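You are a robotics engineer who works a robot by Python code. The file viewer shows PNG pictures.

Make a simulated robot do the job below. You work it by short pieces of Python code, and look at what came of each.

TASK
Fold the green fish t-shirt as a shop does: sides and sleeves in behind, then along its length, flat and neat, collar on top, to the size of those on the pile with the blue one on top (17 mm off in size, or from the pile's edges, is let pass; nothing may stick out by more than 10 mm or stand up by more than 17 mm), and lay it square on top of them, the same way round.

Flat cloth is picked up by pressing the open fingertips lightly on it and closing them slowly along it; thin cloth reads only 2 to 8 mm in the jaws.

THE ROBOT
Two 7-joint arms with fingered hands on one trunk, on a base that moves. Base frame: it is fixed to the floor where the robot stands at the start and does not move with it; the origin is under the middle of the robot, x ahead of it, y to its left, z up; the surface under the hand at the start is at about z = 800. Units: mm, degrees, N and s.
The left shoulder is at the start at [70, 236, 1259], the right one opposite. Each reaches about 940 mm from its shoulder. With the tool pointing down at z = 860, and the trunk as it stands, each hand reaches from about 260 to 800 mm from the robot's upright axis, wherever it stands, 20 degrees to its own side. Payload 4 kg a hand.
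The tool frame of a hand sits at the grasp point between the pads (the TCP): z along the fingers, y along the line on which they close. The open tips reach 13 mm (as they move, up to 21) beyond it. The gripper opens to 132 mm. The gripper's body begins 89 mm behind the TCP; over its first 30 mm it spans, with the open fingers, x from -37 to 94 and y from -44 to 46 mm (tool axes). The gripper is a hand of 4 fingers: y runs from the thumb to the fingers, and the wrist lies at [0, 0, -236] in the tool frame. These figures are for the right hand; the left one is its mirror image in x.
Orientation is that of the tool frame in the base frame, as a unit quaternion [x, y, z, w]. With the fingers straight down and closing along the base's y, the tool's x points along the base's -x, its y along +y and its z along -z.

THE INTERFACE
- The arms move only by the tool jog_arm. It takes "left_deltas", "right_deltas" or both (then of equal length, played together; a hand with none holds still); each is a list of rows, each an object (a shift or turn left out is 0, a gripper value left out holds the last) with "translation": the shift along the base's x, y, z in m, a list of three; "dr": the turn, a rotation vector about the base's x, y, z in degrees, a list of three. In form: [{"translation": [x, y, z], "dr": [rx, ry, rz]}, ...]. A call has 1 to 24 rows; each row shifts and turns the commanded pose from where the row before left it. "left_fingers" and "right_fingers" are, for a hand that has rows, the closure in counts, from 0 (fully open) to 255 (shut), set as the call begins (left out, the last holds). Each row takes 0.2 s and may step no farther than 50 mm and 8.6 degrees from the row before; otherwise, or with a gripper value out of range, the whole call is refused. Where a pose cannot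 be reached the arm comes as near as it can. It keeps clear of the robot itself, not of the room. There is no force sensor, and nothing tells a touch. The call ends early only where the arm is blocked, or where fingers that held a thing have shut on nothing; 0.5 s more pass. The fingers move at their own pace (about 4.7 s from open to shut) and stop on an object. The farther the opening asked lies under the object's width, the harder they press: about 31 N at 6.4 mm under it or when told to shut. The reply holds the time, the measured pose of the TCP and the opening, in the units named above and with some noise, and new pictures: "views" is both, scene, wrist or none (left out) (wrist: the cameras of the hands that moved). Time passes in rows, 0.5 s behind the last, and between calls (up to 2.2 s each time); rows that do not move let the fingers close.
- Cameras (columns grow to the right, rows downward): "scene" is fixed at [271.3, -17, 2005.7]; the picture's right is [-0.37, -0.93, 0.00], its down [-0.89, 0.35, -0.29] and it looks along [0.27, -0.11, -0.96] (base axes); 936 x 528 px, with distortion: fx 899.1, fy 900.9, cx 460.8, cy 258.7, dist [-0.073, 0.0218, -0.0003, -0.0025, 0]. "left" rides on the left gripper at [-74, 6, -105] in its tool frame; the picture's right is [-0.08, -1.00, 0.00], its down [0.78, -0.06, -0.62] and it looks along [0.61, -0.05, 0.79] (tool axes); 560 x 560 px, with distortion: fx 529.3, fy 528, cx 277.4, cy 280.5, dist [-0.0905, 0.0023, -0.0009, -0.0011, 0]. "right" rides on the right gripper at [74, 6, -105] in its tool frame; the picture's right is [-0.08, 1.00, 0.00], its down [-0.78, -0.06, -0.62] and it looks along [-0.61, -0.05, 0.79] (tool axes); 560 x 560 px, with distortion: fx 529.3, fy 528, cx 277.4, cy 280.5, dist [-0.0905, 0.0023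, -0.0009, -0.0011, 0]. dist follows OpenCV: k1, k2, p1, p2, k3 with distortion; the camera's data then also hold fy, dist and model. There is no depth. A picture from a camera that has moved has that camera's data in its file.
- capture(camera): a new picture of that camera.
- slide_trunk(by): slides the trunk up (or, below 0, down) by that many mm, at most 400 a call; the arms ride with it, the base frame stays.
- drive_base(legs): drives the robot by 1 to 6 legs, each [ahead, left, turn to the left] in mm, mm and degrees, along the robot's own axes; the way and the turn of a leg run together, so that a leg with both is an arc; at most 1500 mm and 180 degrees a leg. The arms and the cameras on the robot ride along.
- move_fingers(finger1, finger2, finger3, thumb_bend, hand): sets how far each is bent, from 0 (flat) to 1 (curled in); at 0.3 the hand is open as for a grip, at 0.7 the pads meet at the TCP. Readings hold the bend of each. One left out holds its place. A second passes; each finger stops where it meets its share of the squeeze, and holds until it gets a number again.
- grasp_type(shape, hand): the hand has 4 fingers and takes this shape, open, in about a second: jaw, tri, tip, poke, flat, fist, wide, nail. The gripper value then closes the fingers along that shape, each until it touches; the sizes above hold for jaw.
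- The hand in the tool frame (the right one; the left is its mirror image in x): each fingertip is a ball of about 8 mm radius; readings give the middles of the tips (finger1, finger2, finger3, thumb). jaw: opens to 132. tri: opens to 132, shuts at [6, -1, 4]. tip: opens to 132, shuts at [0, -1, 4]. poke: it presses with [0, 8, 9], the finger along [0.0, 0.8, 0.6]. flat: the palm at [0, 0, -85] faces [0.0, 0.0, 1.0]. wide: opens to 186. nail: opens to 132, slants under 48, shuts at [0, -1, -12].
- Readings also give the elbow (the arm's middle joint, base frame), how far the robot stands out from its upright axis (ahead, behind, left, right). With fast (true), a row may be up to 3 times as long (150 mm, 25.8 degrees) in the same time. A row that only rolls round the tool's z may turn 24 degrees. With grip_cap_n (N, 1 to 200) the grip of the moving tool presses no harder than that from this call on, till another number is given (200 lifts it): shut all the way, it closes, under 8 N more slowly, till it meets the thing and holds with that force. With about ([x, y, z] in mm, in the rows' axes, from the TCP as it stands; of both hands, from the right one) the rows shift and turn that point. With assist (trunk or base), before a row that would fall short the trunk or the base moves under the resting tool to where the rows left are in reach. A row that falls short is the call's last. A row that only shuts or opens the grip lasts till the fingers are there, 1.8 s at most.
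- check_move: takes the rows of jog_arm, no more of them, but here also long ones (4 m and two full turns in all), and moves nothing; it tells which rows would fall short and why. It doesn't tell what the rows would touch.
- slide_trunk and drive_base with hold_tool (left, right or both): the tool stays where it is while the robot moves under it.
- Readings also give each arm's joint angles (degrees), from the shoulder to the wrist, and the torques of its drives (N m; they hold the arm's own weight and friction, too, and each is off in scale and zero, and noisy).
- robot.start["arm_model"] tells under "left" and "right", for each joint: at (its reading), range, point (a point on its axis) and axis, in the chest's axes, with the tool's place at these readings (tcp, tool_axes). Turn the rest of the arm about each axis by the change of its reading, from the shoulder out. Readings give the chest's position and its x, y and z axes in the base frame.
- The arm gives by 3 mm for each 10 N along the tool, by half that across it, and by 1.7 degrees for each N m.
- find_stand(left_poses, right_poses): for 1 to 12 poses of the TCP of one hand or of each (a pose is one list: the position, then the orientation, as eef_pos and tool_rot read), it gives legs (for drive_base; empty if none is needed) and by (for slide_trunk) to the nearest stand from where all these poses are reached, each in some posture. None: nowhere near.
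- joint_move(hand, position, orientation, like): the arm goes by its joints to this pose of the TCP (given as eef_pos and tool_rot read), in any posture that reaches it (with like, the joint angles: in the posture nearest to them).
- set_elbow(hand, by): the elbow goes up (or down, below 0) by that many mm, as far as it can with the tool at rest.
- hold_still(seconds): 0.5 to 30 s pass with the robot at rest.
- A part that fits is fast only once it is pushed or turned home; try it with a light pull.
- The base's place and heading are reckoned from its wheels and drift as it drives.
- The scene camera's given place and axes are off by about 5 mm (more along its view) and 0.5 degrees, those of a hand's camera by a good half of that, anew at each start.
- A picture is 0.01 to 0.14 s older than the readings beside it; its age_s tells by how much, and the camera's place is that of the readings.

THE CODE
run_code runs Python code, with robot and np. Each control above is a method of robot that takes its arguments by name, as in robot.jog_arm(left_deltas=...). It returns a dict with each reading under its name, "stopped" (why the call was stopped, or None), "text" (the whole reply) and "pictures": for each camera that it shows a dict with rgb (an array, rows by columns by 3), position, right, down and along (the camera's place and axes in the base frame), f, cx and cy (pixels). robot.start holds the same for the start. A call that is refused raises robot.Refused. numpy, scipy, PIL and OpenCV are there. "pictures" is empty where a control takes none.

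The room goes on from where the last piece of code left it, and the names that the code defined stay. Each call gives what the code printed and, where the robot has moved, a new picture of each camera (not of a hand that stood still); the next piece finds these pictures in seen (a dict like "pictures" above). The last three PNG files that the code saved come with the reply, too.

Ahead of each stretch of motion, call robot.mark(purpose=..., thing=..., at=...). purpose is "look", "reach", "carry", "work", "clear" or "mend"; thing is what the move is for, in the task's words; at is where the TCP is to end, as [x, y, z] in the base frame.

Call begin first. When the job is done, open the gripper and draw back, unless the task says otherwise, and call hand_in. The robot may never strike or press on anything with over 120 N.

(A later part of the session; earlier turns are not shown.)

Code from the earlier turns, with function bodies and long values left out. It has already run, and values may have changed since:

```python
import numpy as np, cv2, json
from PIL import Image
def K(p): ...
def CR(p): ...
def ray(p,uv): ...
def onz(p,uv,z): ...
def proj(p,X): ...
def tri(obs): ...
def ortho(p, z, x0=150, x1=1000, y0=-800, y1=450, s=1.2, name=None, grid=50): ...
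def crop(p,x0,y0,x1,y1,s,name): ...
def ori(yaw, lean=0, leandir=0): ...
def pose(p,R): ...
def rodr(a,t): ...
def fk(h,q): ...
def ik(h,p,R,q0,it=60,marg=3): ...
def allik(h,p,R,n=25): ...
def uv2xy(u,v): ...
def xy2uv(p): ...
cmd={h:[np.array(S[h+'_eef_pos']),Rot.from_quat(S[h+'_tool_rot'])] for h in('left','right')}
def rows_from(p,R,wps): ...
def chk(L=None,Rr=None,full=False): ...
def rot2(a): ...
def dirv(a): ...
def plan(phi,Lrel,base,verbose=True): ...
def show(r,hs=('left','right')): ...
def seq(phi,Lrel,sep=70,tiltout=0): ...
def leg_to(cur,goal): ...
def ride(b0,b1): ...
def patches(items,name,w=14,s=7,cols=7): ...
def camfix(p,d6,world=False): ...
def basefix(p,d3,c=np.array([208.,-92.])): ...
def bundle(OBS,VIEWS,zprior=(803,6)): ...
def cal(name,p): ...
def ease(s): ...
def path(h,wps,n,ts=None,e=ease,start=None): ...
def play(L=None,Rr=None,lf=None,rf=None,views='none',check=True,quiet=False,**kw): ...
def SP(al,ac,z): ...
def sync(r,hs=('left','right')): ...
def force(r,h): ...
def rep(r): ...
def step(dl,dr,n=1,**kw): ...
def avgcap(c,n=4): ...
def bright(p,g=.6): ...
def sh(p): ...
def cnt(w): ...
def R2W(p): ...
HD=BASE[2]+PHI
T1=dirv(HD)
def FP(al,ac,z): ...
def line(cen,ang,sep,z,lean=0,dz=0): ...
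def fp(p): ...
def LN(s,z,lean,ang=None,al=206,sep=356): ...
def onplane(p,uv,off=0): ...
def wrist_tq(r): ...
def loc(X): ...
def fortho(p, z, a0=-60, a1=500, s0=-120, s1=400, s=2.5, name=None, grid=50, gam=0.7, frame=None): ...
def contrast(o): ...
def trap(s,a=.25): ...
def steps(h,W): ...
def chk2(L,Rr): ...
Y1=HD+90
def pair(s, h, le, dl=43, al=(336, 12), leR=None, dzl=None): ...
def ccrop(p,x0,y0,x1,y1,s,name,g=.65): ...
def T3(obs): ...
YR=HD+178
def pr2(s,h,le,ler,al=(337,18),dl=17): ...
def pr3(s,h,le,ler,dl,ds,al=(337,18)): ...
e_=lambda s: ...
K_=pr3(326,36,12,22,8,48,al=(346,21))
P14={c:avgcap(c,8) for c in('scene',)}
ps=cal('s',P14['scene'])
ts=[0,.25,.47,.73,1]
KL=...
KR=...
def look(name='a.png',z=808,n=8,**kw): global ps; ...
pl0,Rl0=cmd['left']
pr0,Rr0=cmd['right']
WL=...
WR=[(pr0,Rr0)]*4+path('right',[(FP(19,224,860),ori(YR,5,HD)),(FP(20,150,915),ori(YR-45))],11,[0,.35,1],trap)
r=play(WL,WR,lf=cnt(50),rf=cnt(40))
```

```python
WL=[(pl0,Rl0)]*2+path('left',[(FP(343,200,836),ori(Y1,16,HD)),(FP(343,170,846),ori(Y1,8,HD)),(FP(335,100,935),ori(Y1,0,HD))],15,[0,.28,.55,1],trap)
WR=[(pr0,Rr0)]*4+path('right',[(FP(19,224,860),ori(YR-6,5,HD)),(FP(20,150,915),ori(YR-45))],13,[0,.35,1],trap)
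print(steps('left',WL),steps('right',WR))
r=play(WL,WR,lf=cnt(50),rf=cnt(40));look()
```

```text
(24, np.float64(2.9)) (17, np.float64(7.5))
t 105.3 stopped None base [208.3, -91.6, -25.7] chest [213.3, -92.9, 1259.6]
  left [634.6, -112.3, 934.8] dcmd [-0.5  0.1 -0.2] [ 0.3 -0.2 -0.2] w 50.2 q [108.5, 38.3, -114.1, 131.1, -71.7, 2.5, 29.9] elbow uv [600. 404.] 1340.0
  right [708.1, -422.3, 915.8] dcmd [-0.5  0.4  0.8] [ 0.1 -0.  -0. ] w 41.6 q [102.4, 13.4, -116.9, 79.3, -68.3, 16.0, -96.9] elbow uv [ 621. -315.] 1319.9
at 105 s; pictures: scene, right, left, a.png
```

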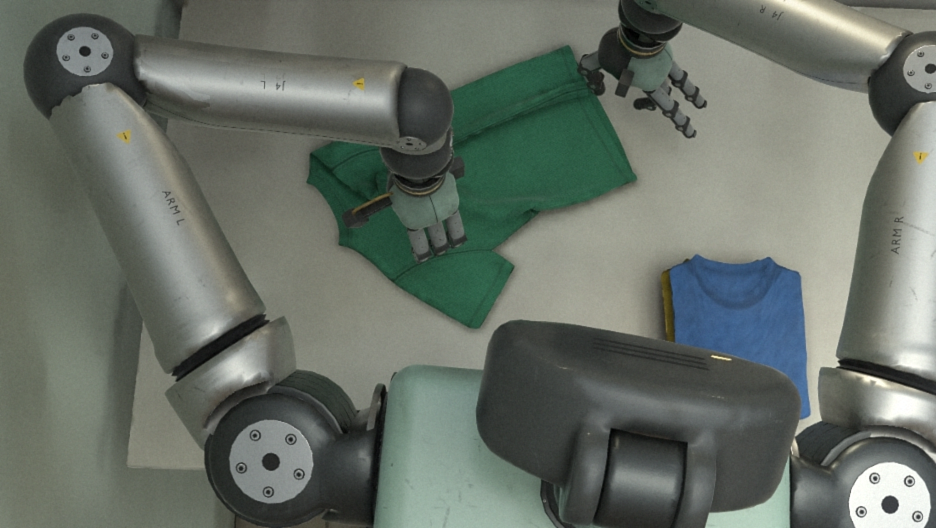

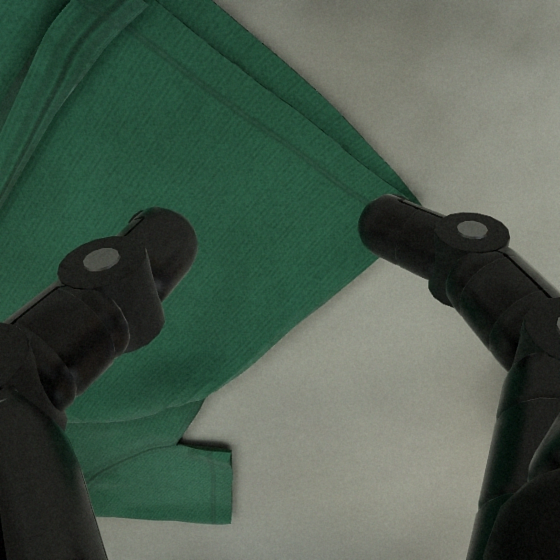

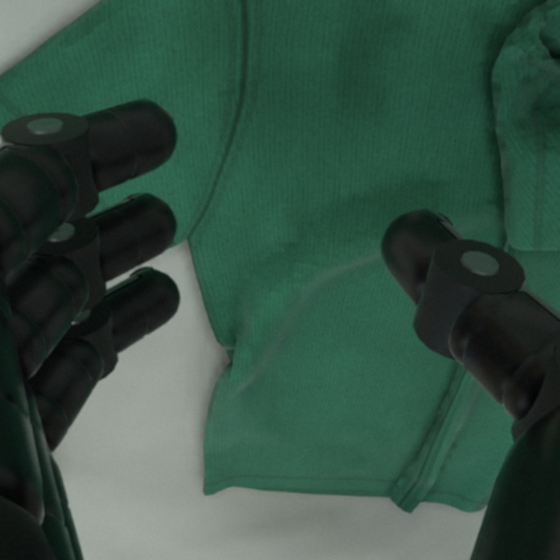

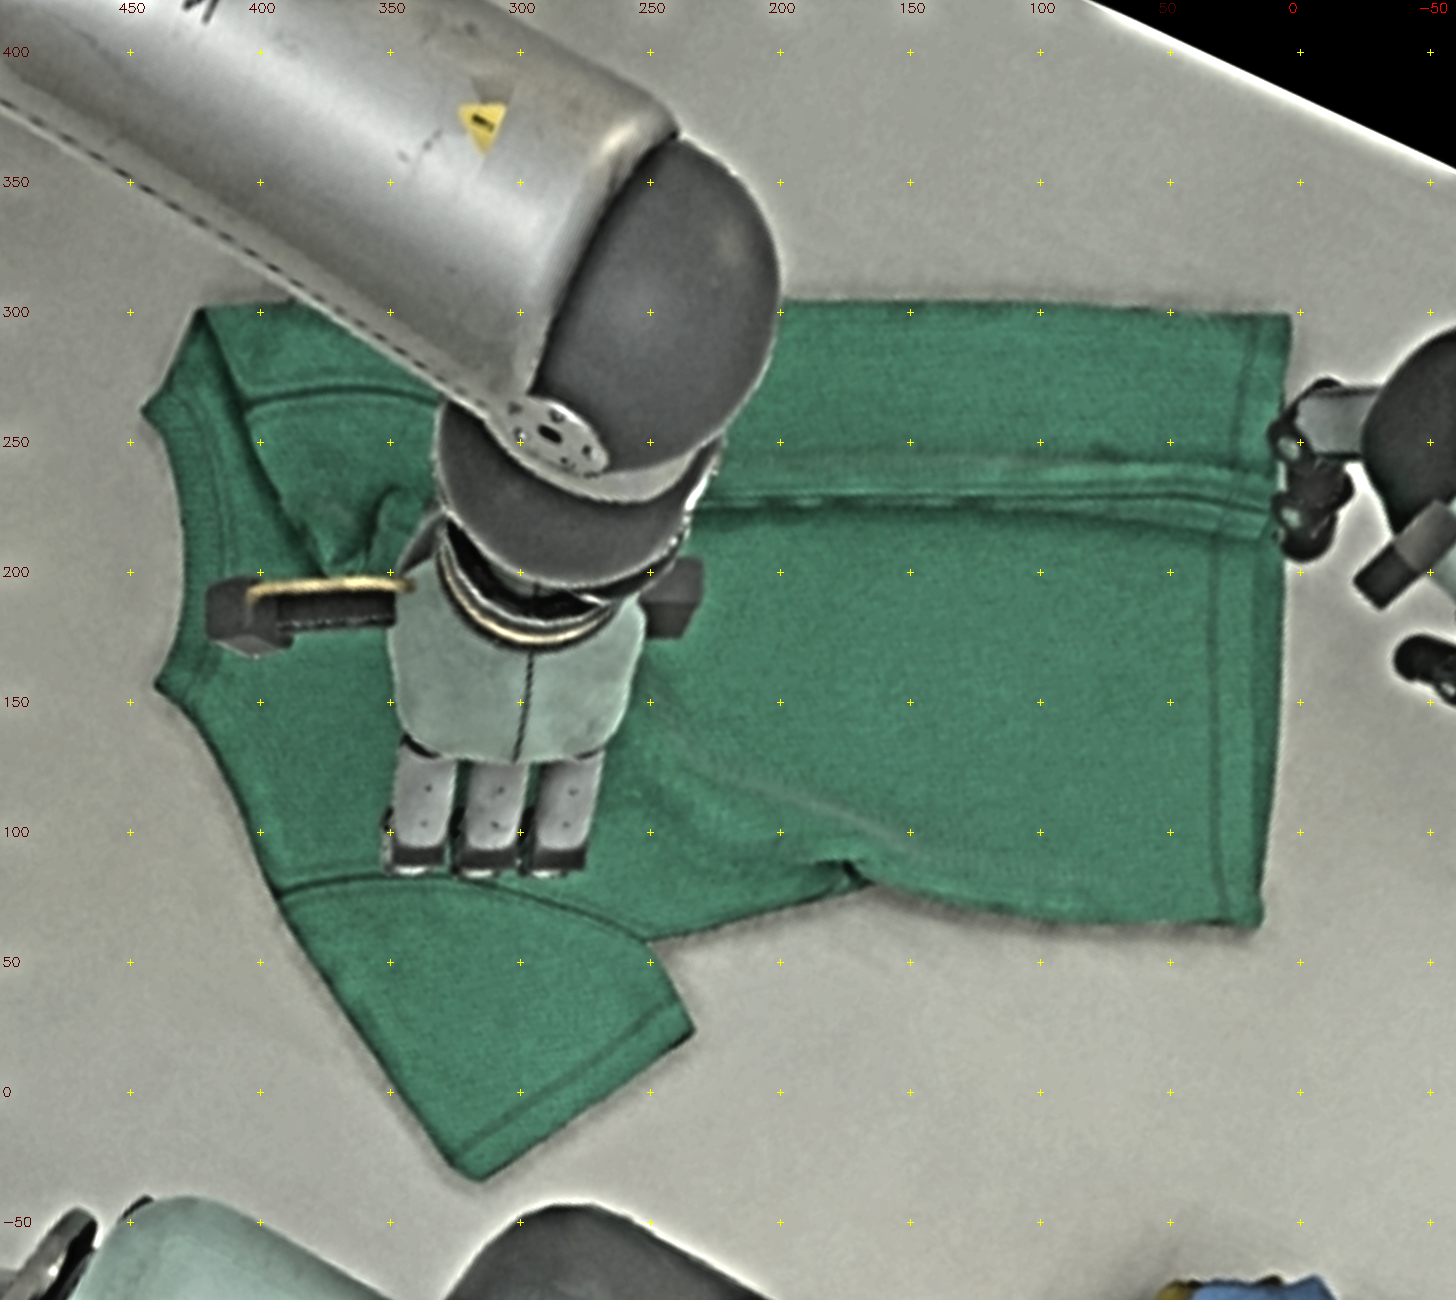

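```python
P15={c:avgcap(c,3) for c in('left','right')}
robot.mark(purpose='reach',thing='green fish t-shirt',at=FP(322,15,818).tolist())
r=play(path('left',[(FP(325,15,905),ori(Y1))],7),None,lf=cnt(56));look(s0=100,s1=340,a0=180,a1=470,s=4.5,grid=20)
```

```text
t 107.0 stopped None base [208.3, -91.6, -25.7] chest [213.1, -93.2, 1259.6]
  left [549.7, -129.3, 904.9] dcmd [-1.4 -0.6 -0.1] [ 0.3 -0.2 -0.2] w 55.7 q [102.2, 26.9, -112.5, 138.5, -71.1, -5.4, 48.4] elbow uv [635. 340.] 1316.0
  right [708.5, -422.5, 914.8] dcmd [-0.1  0.2 -0.2] [ 0.1 -0.  -0. ] w 41.6 q [102.3, 13.3, -116.9, 79.1, -68.3, 16.0, -96.9] elbow uv [ 621. -314.] 1318.9
at 107 s; pictures: scene, left, a.png
```

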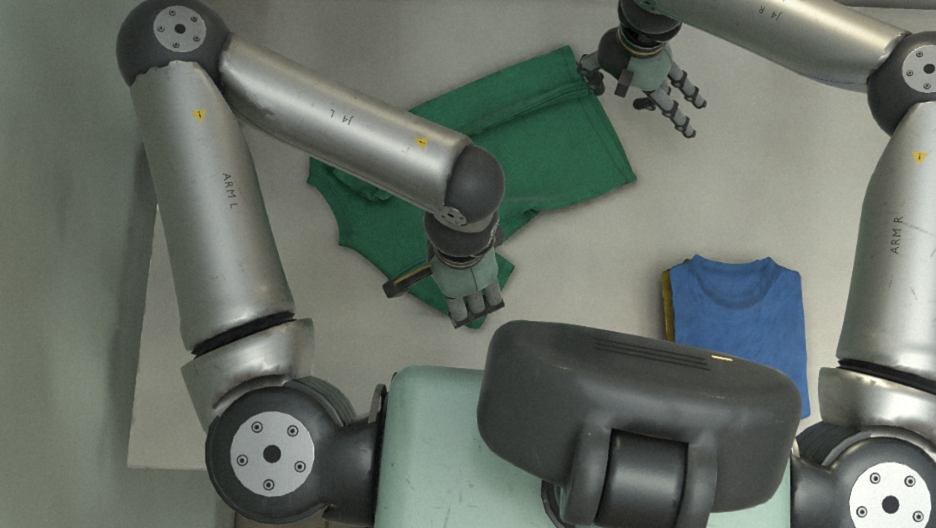

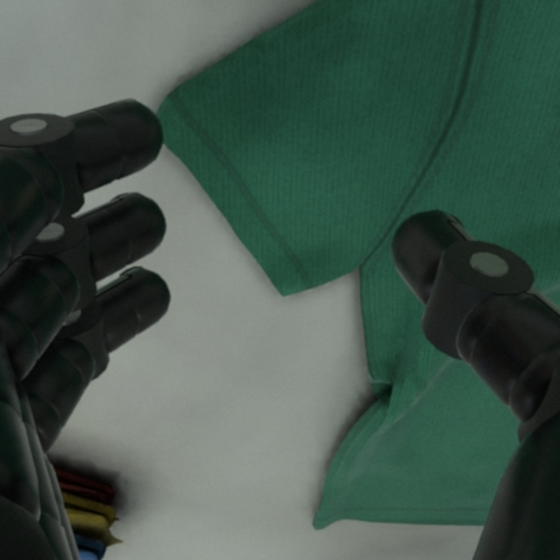

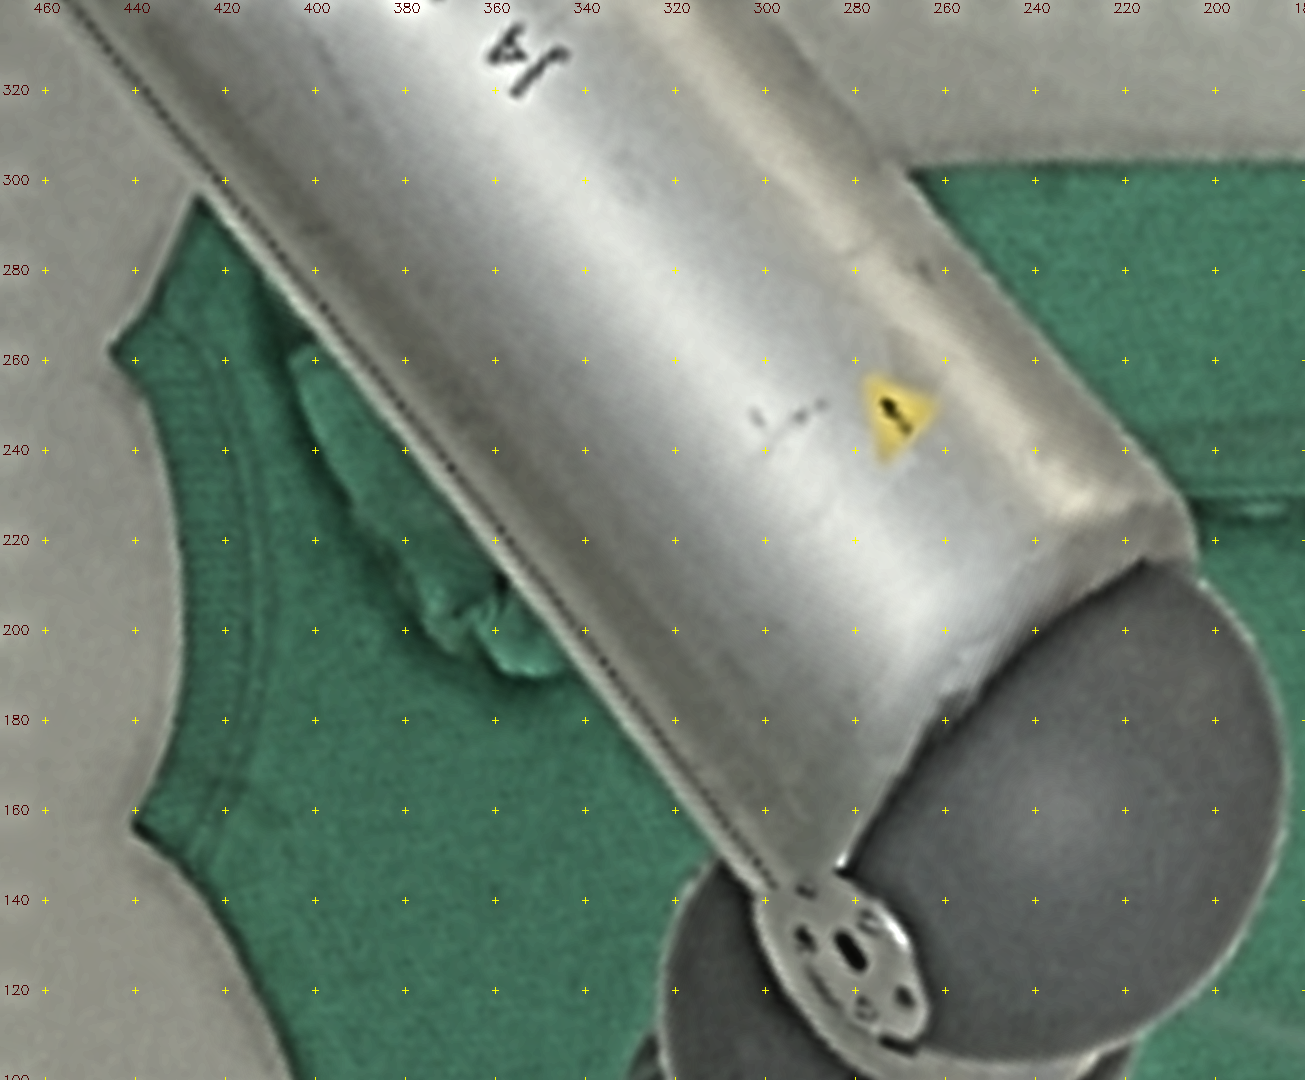

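```python
robot.mark(purpose='reach',thing='green fish t-shirt',at=FP(40,80,818).tolist())
r=play(None,path('right',[(FP(70,140,930),ori(Y1+8))],8,e=trap),rf=cnt(56))
P16={c:avgcap(c,4) for c in('right',)}
ccrop(P16['right'],60,340,400,560,4.4,'a.png');ccrop(P15['left'],440,0,560,280,3.6,'b.png')
```

```text
t 108.9 stopped None base [208.3, -91.6, -25.7] chest [213.0, -92.8, 1259.1]
  left [550.0, -129.1, 905.2] dcmd [-1.1 -0.4  0.2] [ 0.3 -0.2 -0.2] w 55.7 q [102.7, 26.8, -112.9, 138.5, -70.6, -5.2, 48.3] elbow uv [635. 340.] 1318.9
  right [694.9, -373.4, 930.6] dcmd [0.  0.2 0.6] [-0.3 -0.   0. ] w 56.0 q [104.1, 11.1, -114.4, 85.4, -69.6, 15.1, -54.0] elbow uv [ 621. -301.] 1330.8
at 109 s; pictures: scene, right, a.png, b.png
```

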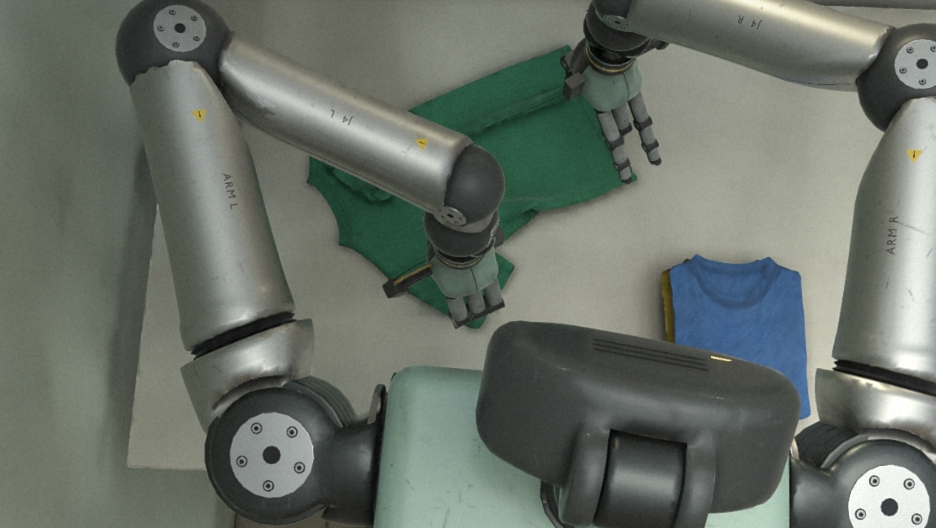

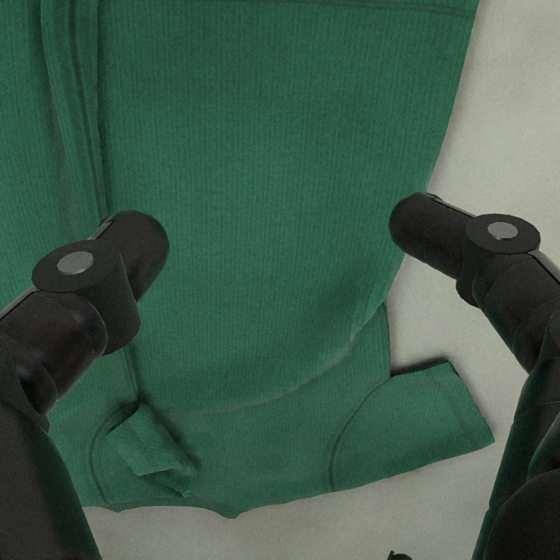

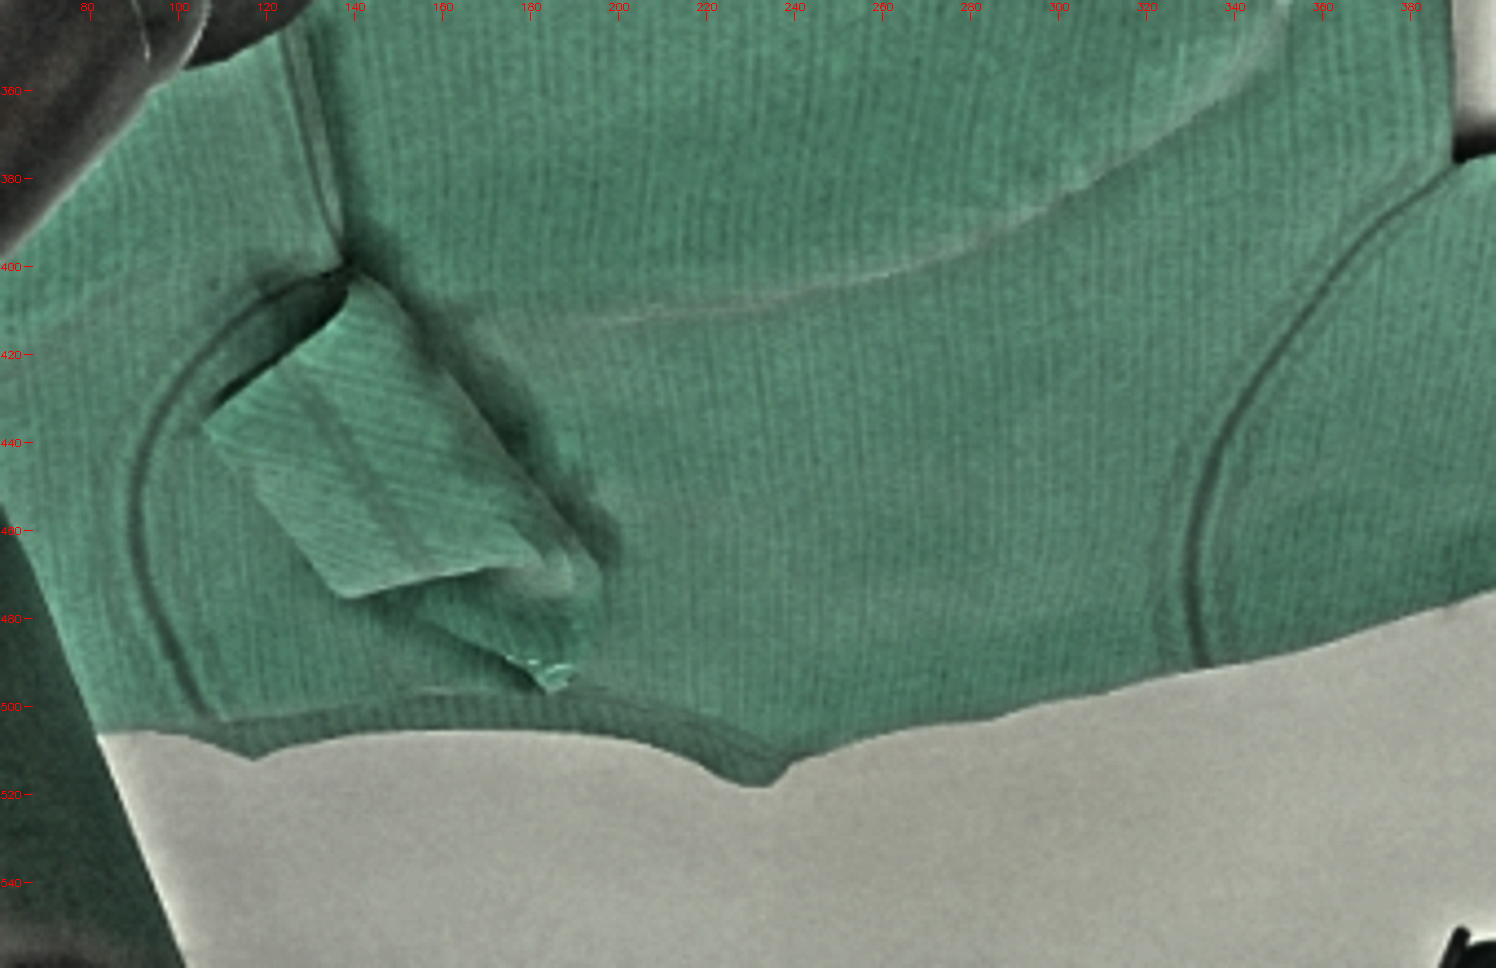

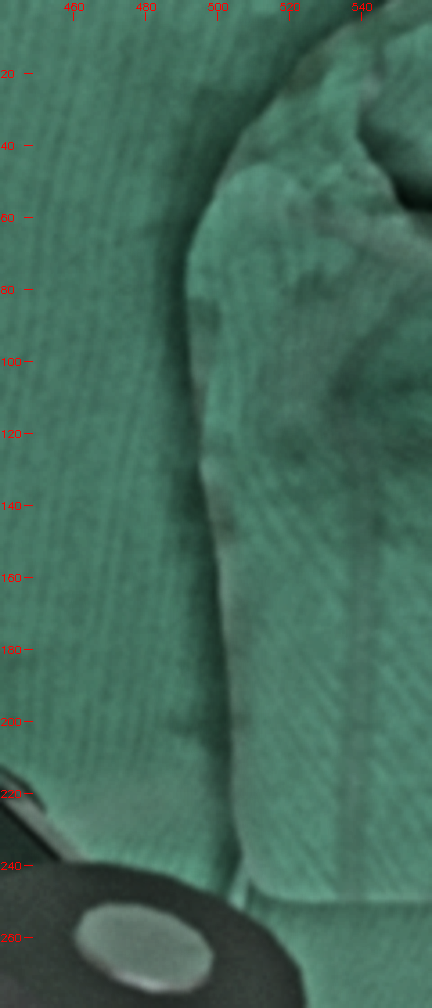

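```python
pr=cal('r',P16['right']);pl=cal('l',P15['left']);ps=cal('s',seen['scene'])
def spx(al,s,z=808): return proj(ps,FP(al,s,z))[0]
print('peak',T3([(ps,spx(347,233)),(pr,(139,475))]))
print('upper corner',T3([(ps,spx(370,196)),(pr,(184,495))]),T3([(ps,spx(366,206)),(pr,(184,495))]))
print('crest bulge',T3([(ps,spx(352,191)),(pr,(193,470)),(pl,(497,60))]))
print('lower end',T3([(pr,(141,405)),(pl,(509,246))]))
for z in(812,818,824): print(z,'lower cuff corner',fp(onz(pr,(106,437),z)),'peak',fp(onz(pr,(139,475),z)))
print('armhole seam',fp(onz(pr,(90,450),812)),'F pit',fp(onz(pr,(390,376),807)),'F cuff',fp(onz(pr,(449,362),807)),fp(onz(pr,(496,440),807)))
pl2=cal('l',seen['left']) if 'left' in seen else None
Image.fromarray(contrast(fortho(pr,815,a0=200,a1=450,s0=150,s1=320,s=5,grid=20))).save('a.png')
```

```text
peak ([348.8, 225.7], np.float64(827.7), [0.7, 0.7])
upper corner ([371.6, 191.6], np.float64(828.2), [3.1, 3.1]) ([367.8, 195.2], np.float64(832.1), [1.4, 1.4])
crest bulge ([353.4, 187.8], np.float64(818.6), [0.9, 0.4, 0.6])
lower end ([269.5, 217.6], np.float64(826.5), [1.0, 1.0])
812 lower cuff corner [326.6 251.1] peak [375.5 232.4]
818 lower cuff corner [317.9 248.3] peak [365.5 230.1]
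824 lower cuff corner [309.2 245.5] peak [355.5 227.8]
armhole seam [344.5 265.9] F pit [252.8  57.3] F cuff [237.7  21.6] [320.3 -38.1]
at 109 s; pictures: a.png
```

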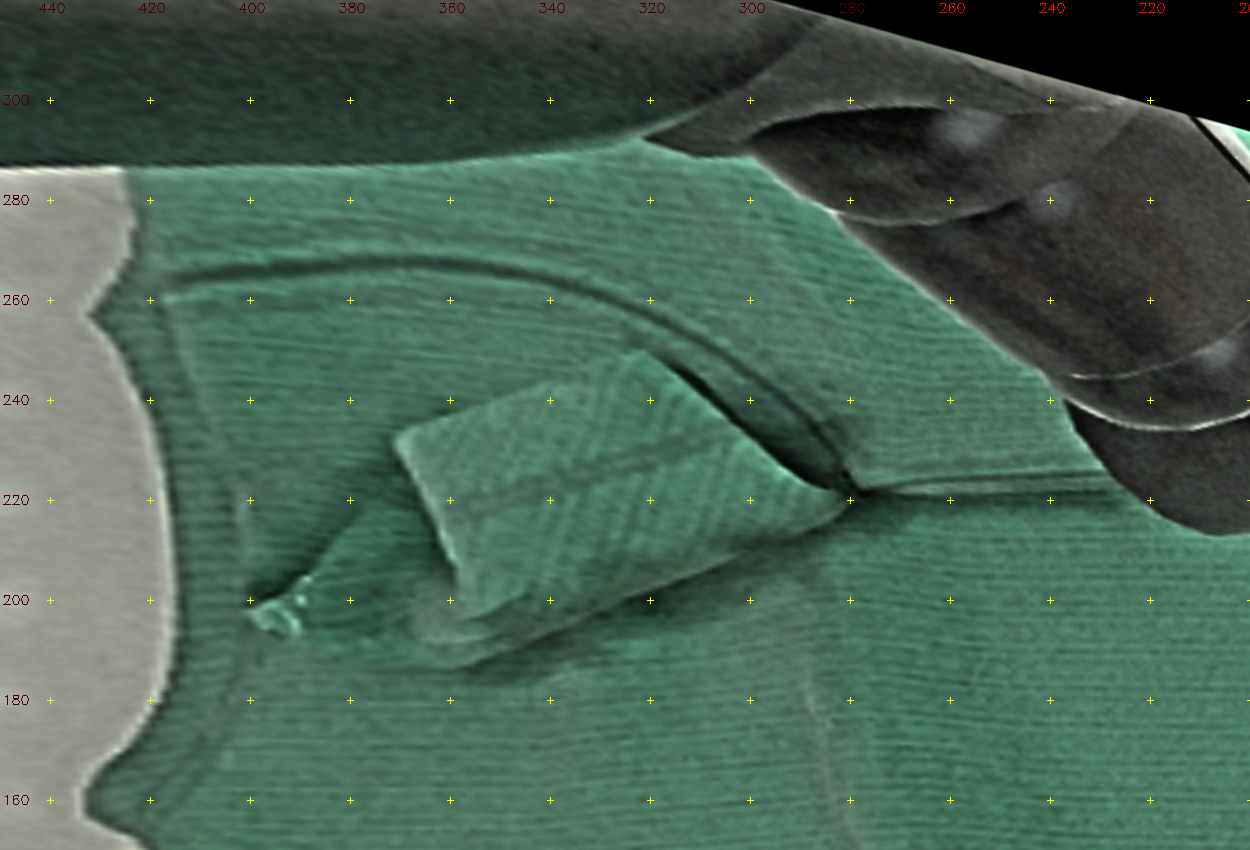

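```python
def tipat(R,tip,X): return np.array(X)-R.apply(tip)
th=np.array([0,-(55.7/2+9),3.6])
Rs=ori(Y1-16,-10,HD-16)
A0=tipat(Rs,th,FP(350,260,850));A1=tipat(Rs,th,FP(349,256,823));A2=tipat(Rs,th,FP(332,195,821.5));A3=tipat(Rs,th,FP(311,122,819.5))
print(fp(A1),A1[2],fp(A3),A3[2])
robot.mark(purpose='mend',thing='green fish t-shirt',at=A3.tolist())
W=path('left',[(A0+np.r_[-T1*30,25],Rs),(A0,Rs),(A1,Rs)],13,[0,.6,.8,1],trap);print(steps('left',W))
r=play(W,None,views='both')
pr=avgcap('right');ccrop(pr,60,340,400,560,4,'a.png')
```

```text
[358.8 221.7] 832.9442432578703 [320.8  87.7] 829.4442432578703
(36, np.float64(4.3))
t 111.8 stopped None base [208.3, -91.6, -25.7] chest [213.5, -92.7, 1257.2]
  left [753.6, -80.0, 832.2] dcmd [-1.1 -0.5 -0.7] [-0.1  0.  -0. ] w 55.8 q [98.6, 38.8, -124.6, 97.3, -63.4, 12.3, -19.2] elbow uv [607. 408.] 1282.8
  right [695.3, -373.3, 930.9] dcmd [0.4 0.3 0.9] [-0.3  0.1  0.2] w 56.0 q [104.3, 11.2, -114.3, 85.5, -69.7, 15.2, -54.0] elbow uv [ 621. -301.] 1331.0
at 113 s; pictures: scene, left, a.png
```

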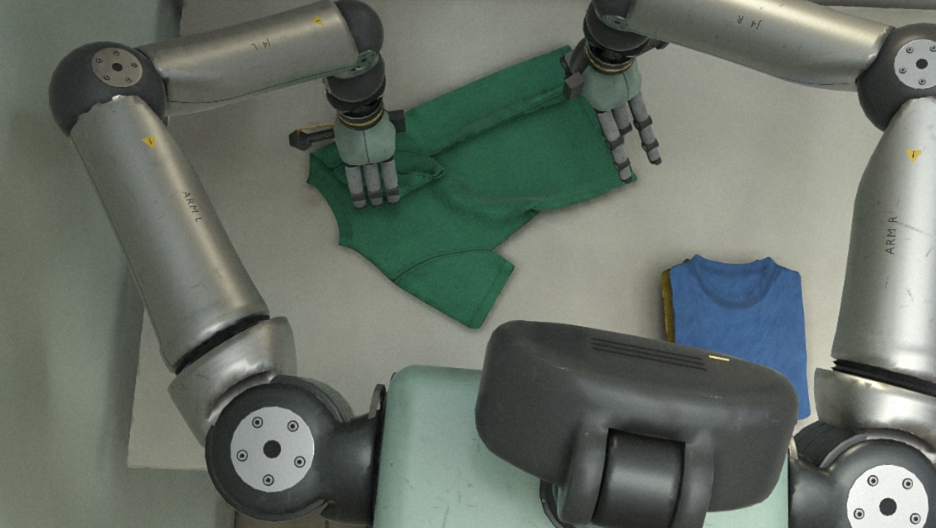

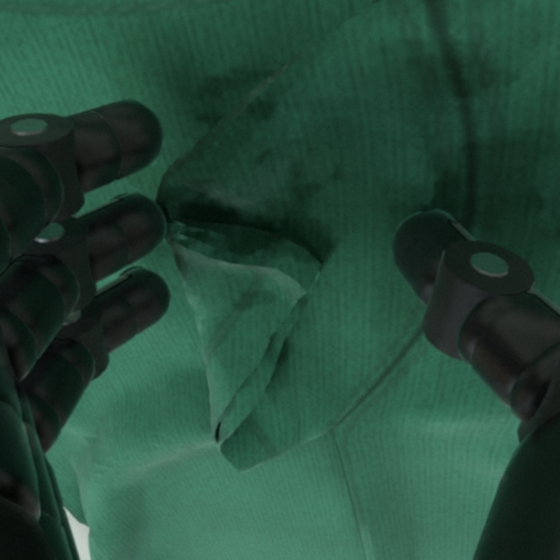

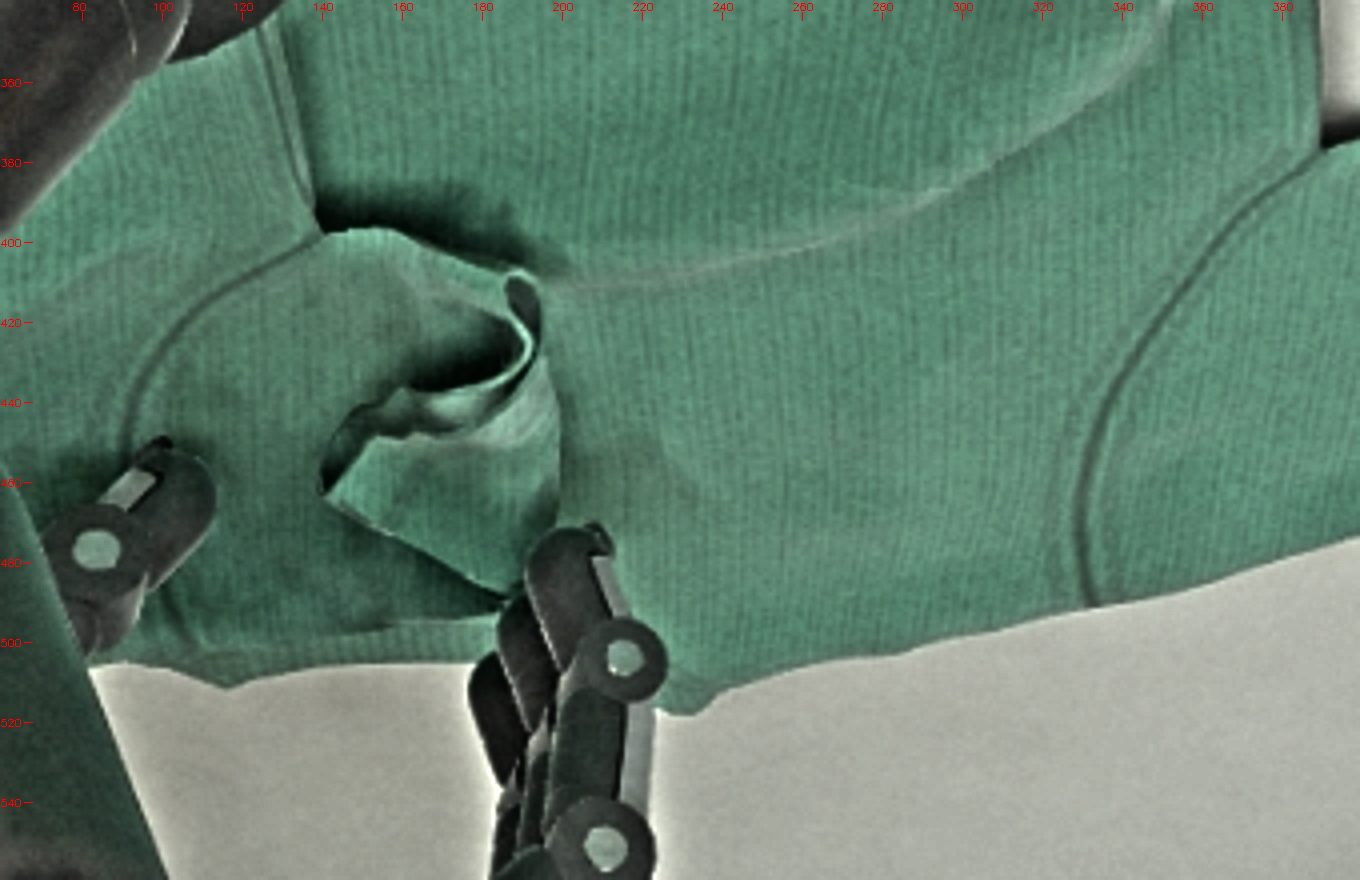

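```python
A2=tipat(Rs,th,FP(331,195,820.5));A3=tipat(Rs,th,FP(316,122,819))
A4=A3+np.r_[-T1*35,35]
W=path('left',[(A2,Rs),(A3,Rs),(A4,Rs)],14,[0,.38,.8,1],lambda s:trap(s,.15));print(steps('left',W))
r=play(W,None)
pr=avgcap('right');ccrop(pr,60,340,400,560,4,'a.png')
```

```text
(20, np.float64(0.0))
t 116.0 stopped None base [208.3, -91.6, -25.7] chest [213.5, -92.9, 1259.0]
  left [588.4, -126.0, 863.6] dcmd [-0.3 -0.9 -0.3] [-0.1 -0.2 -0. ] w 56.0 q [97.8, 33.4, -117.1, 124.3, -65.4, 2.3, 11.8] elbow uv [624. 377.] 1287.2
  right [695.3, -373.6, 930.3] dcmd [0.4 0.  0.3] [-0.3  0.1  0.2] w 56.0 q [104.1, 11.1, -114.4, 85.3, -69.6, 15.1, -54.1] elbow uv [ 622. -301.] 1331.0
at 116 s; pictures: scene, left, a.png
```

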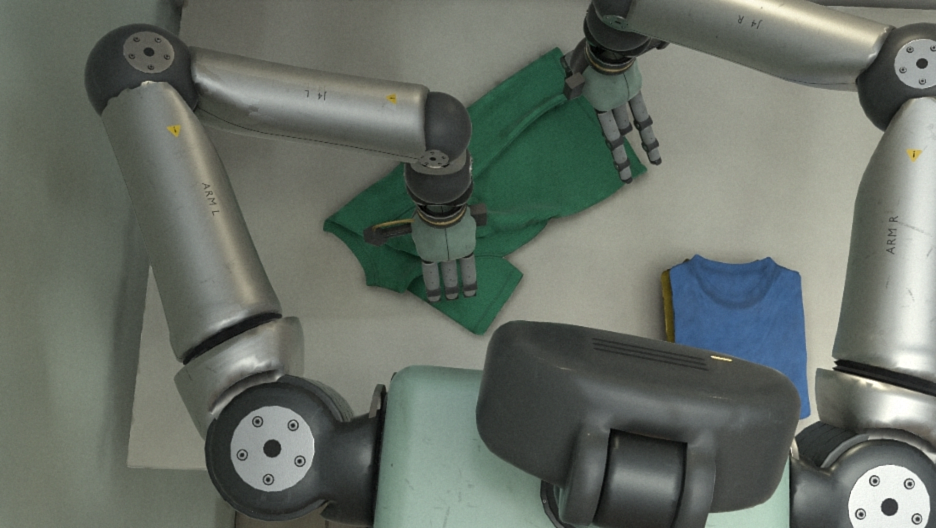

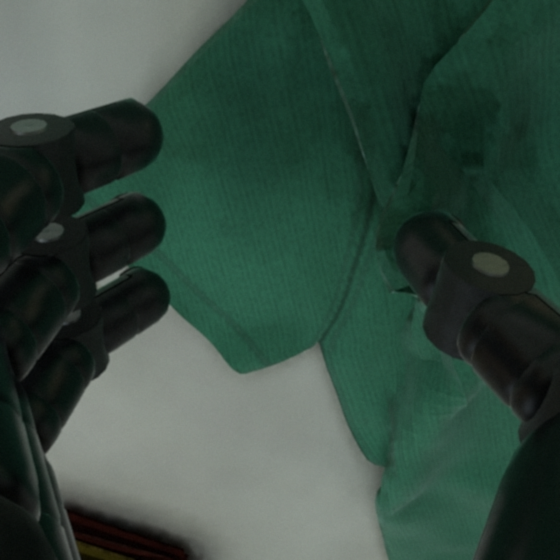

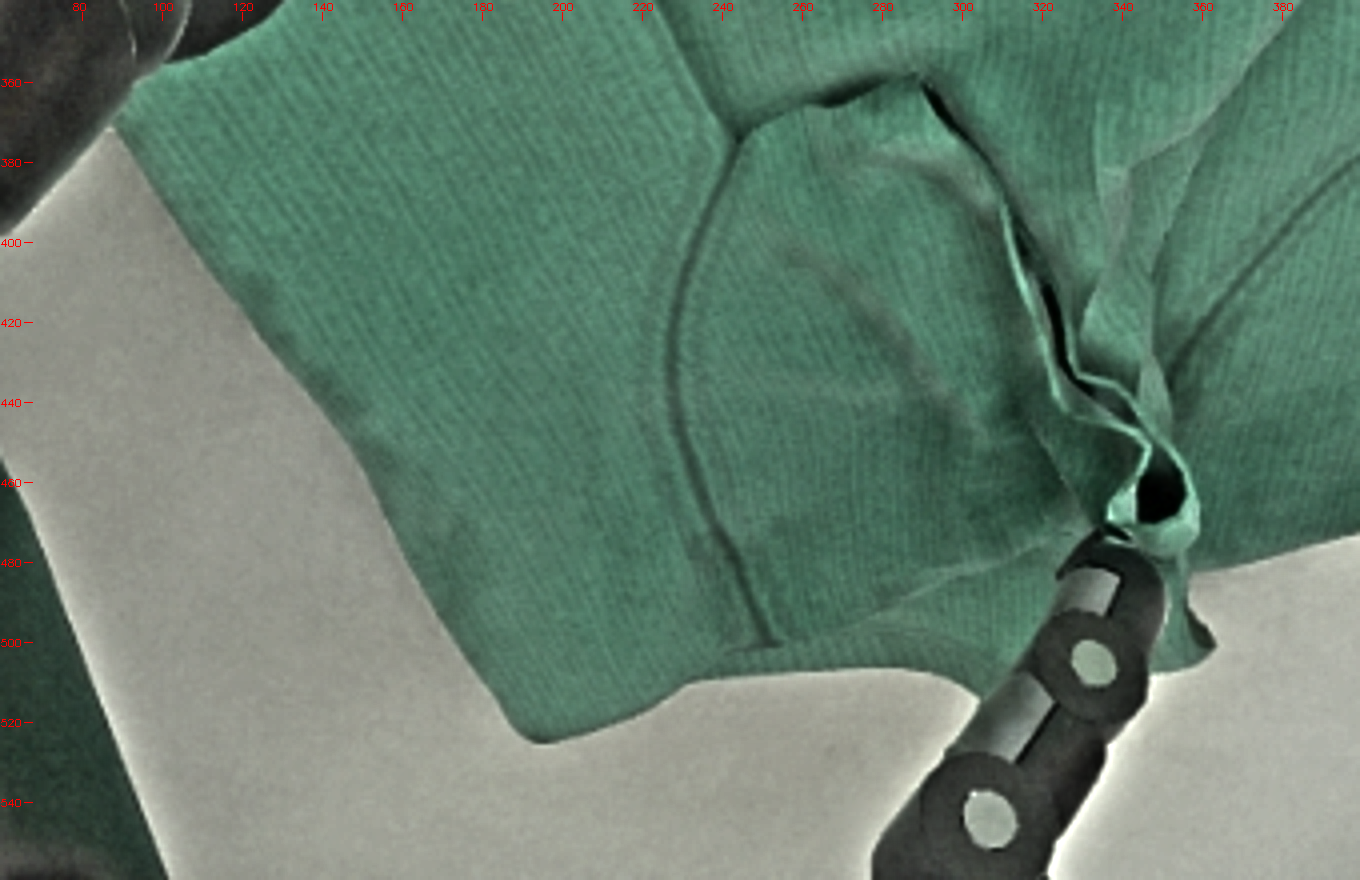

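```python
look('a.png',s0=-80,s1=340,s=2.6)
Image.fromarray(contrast(fortho(cal('r',pr),810,s0=-80,s1=340,s=2.6))).save('b.png')
Image.fromarray(contrast(bright(pr)['rgb'])).resize((1120,1120),Image.BICUBIC).save('c.png')
```

```text
at 116 s; pictures: a.png, b.png, c.png
```

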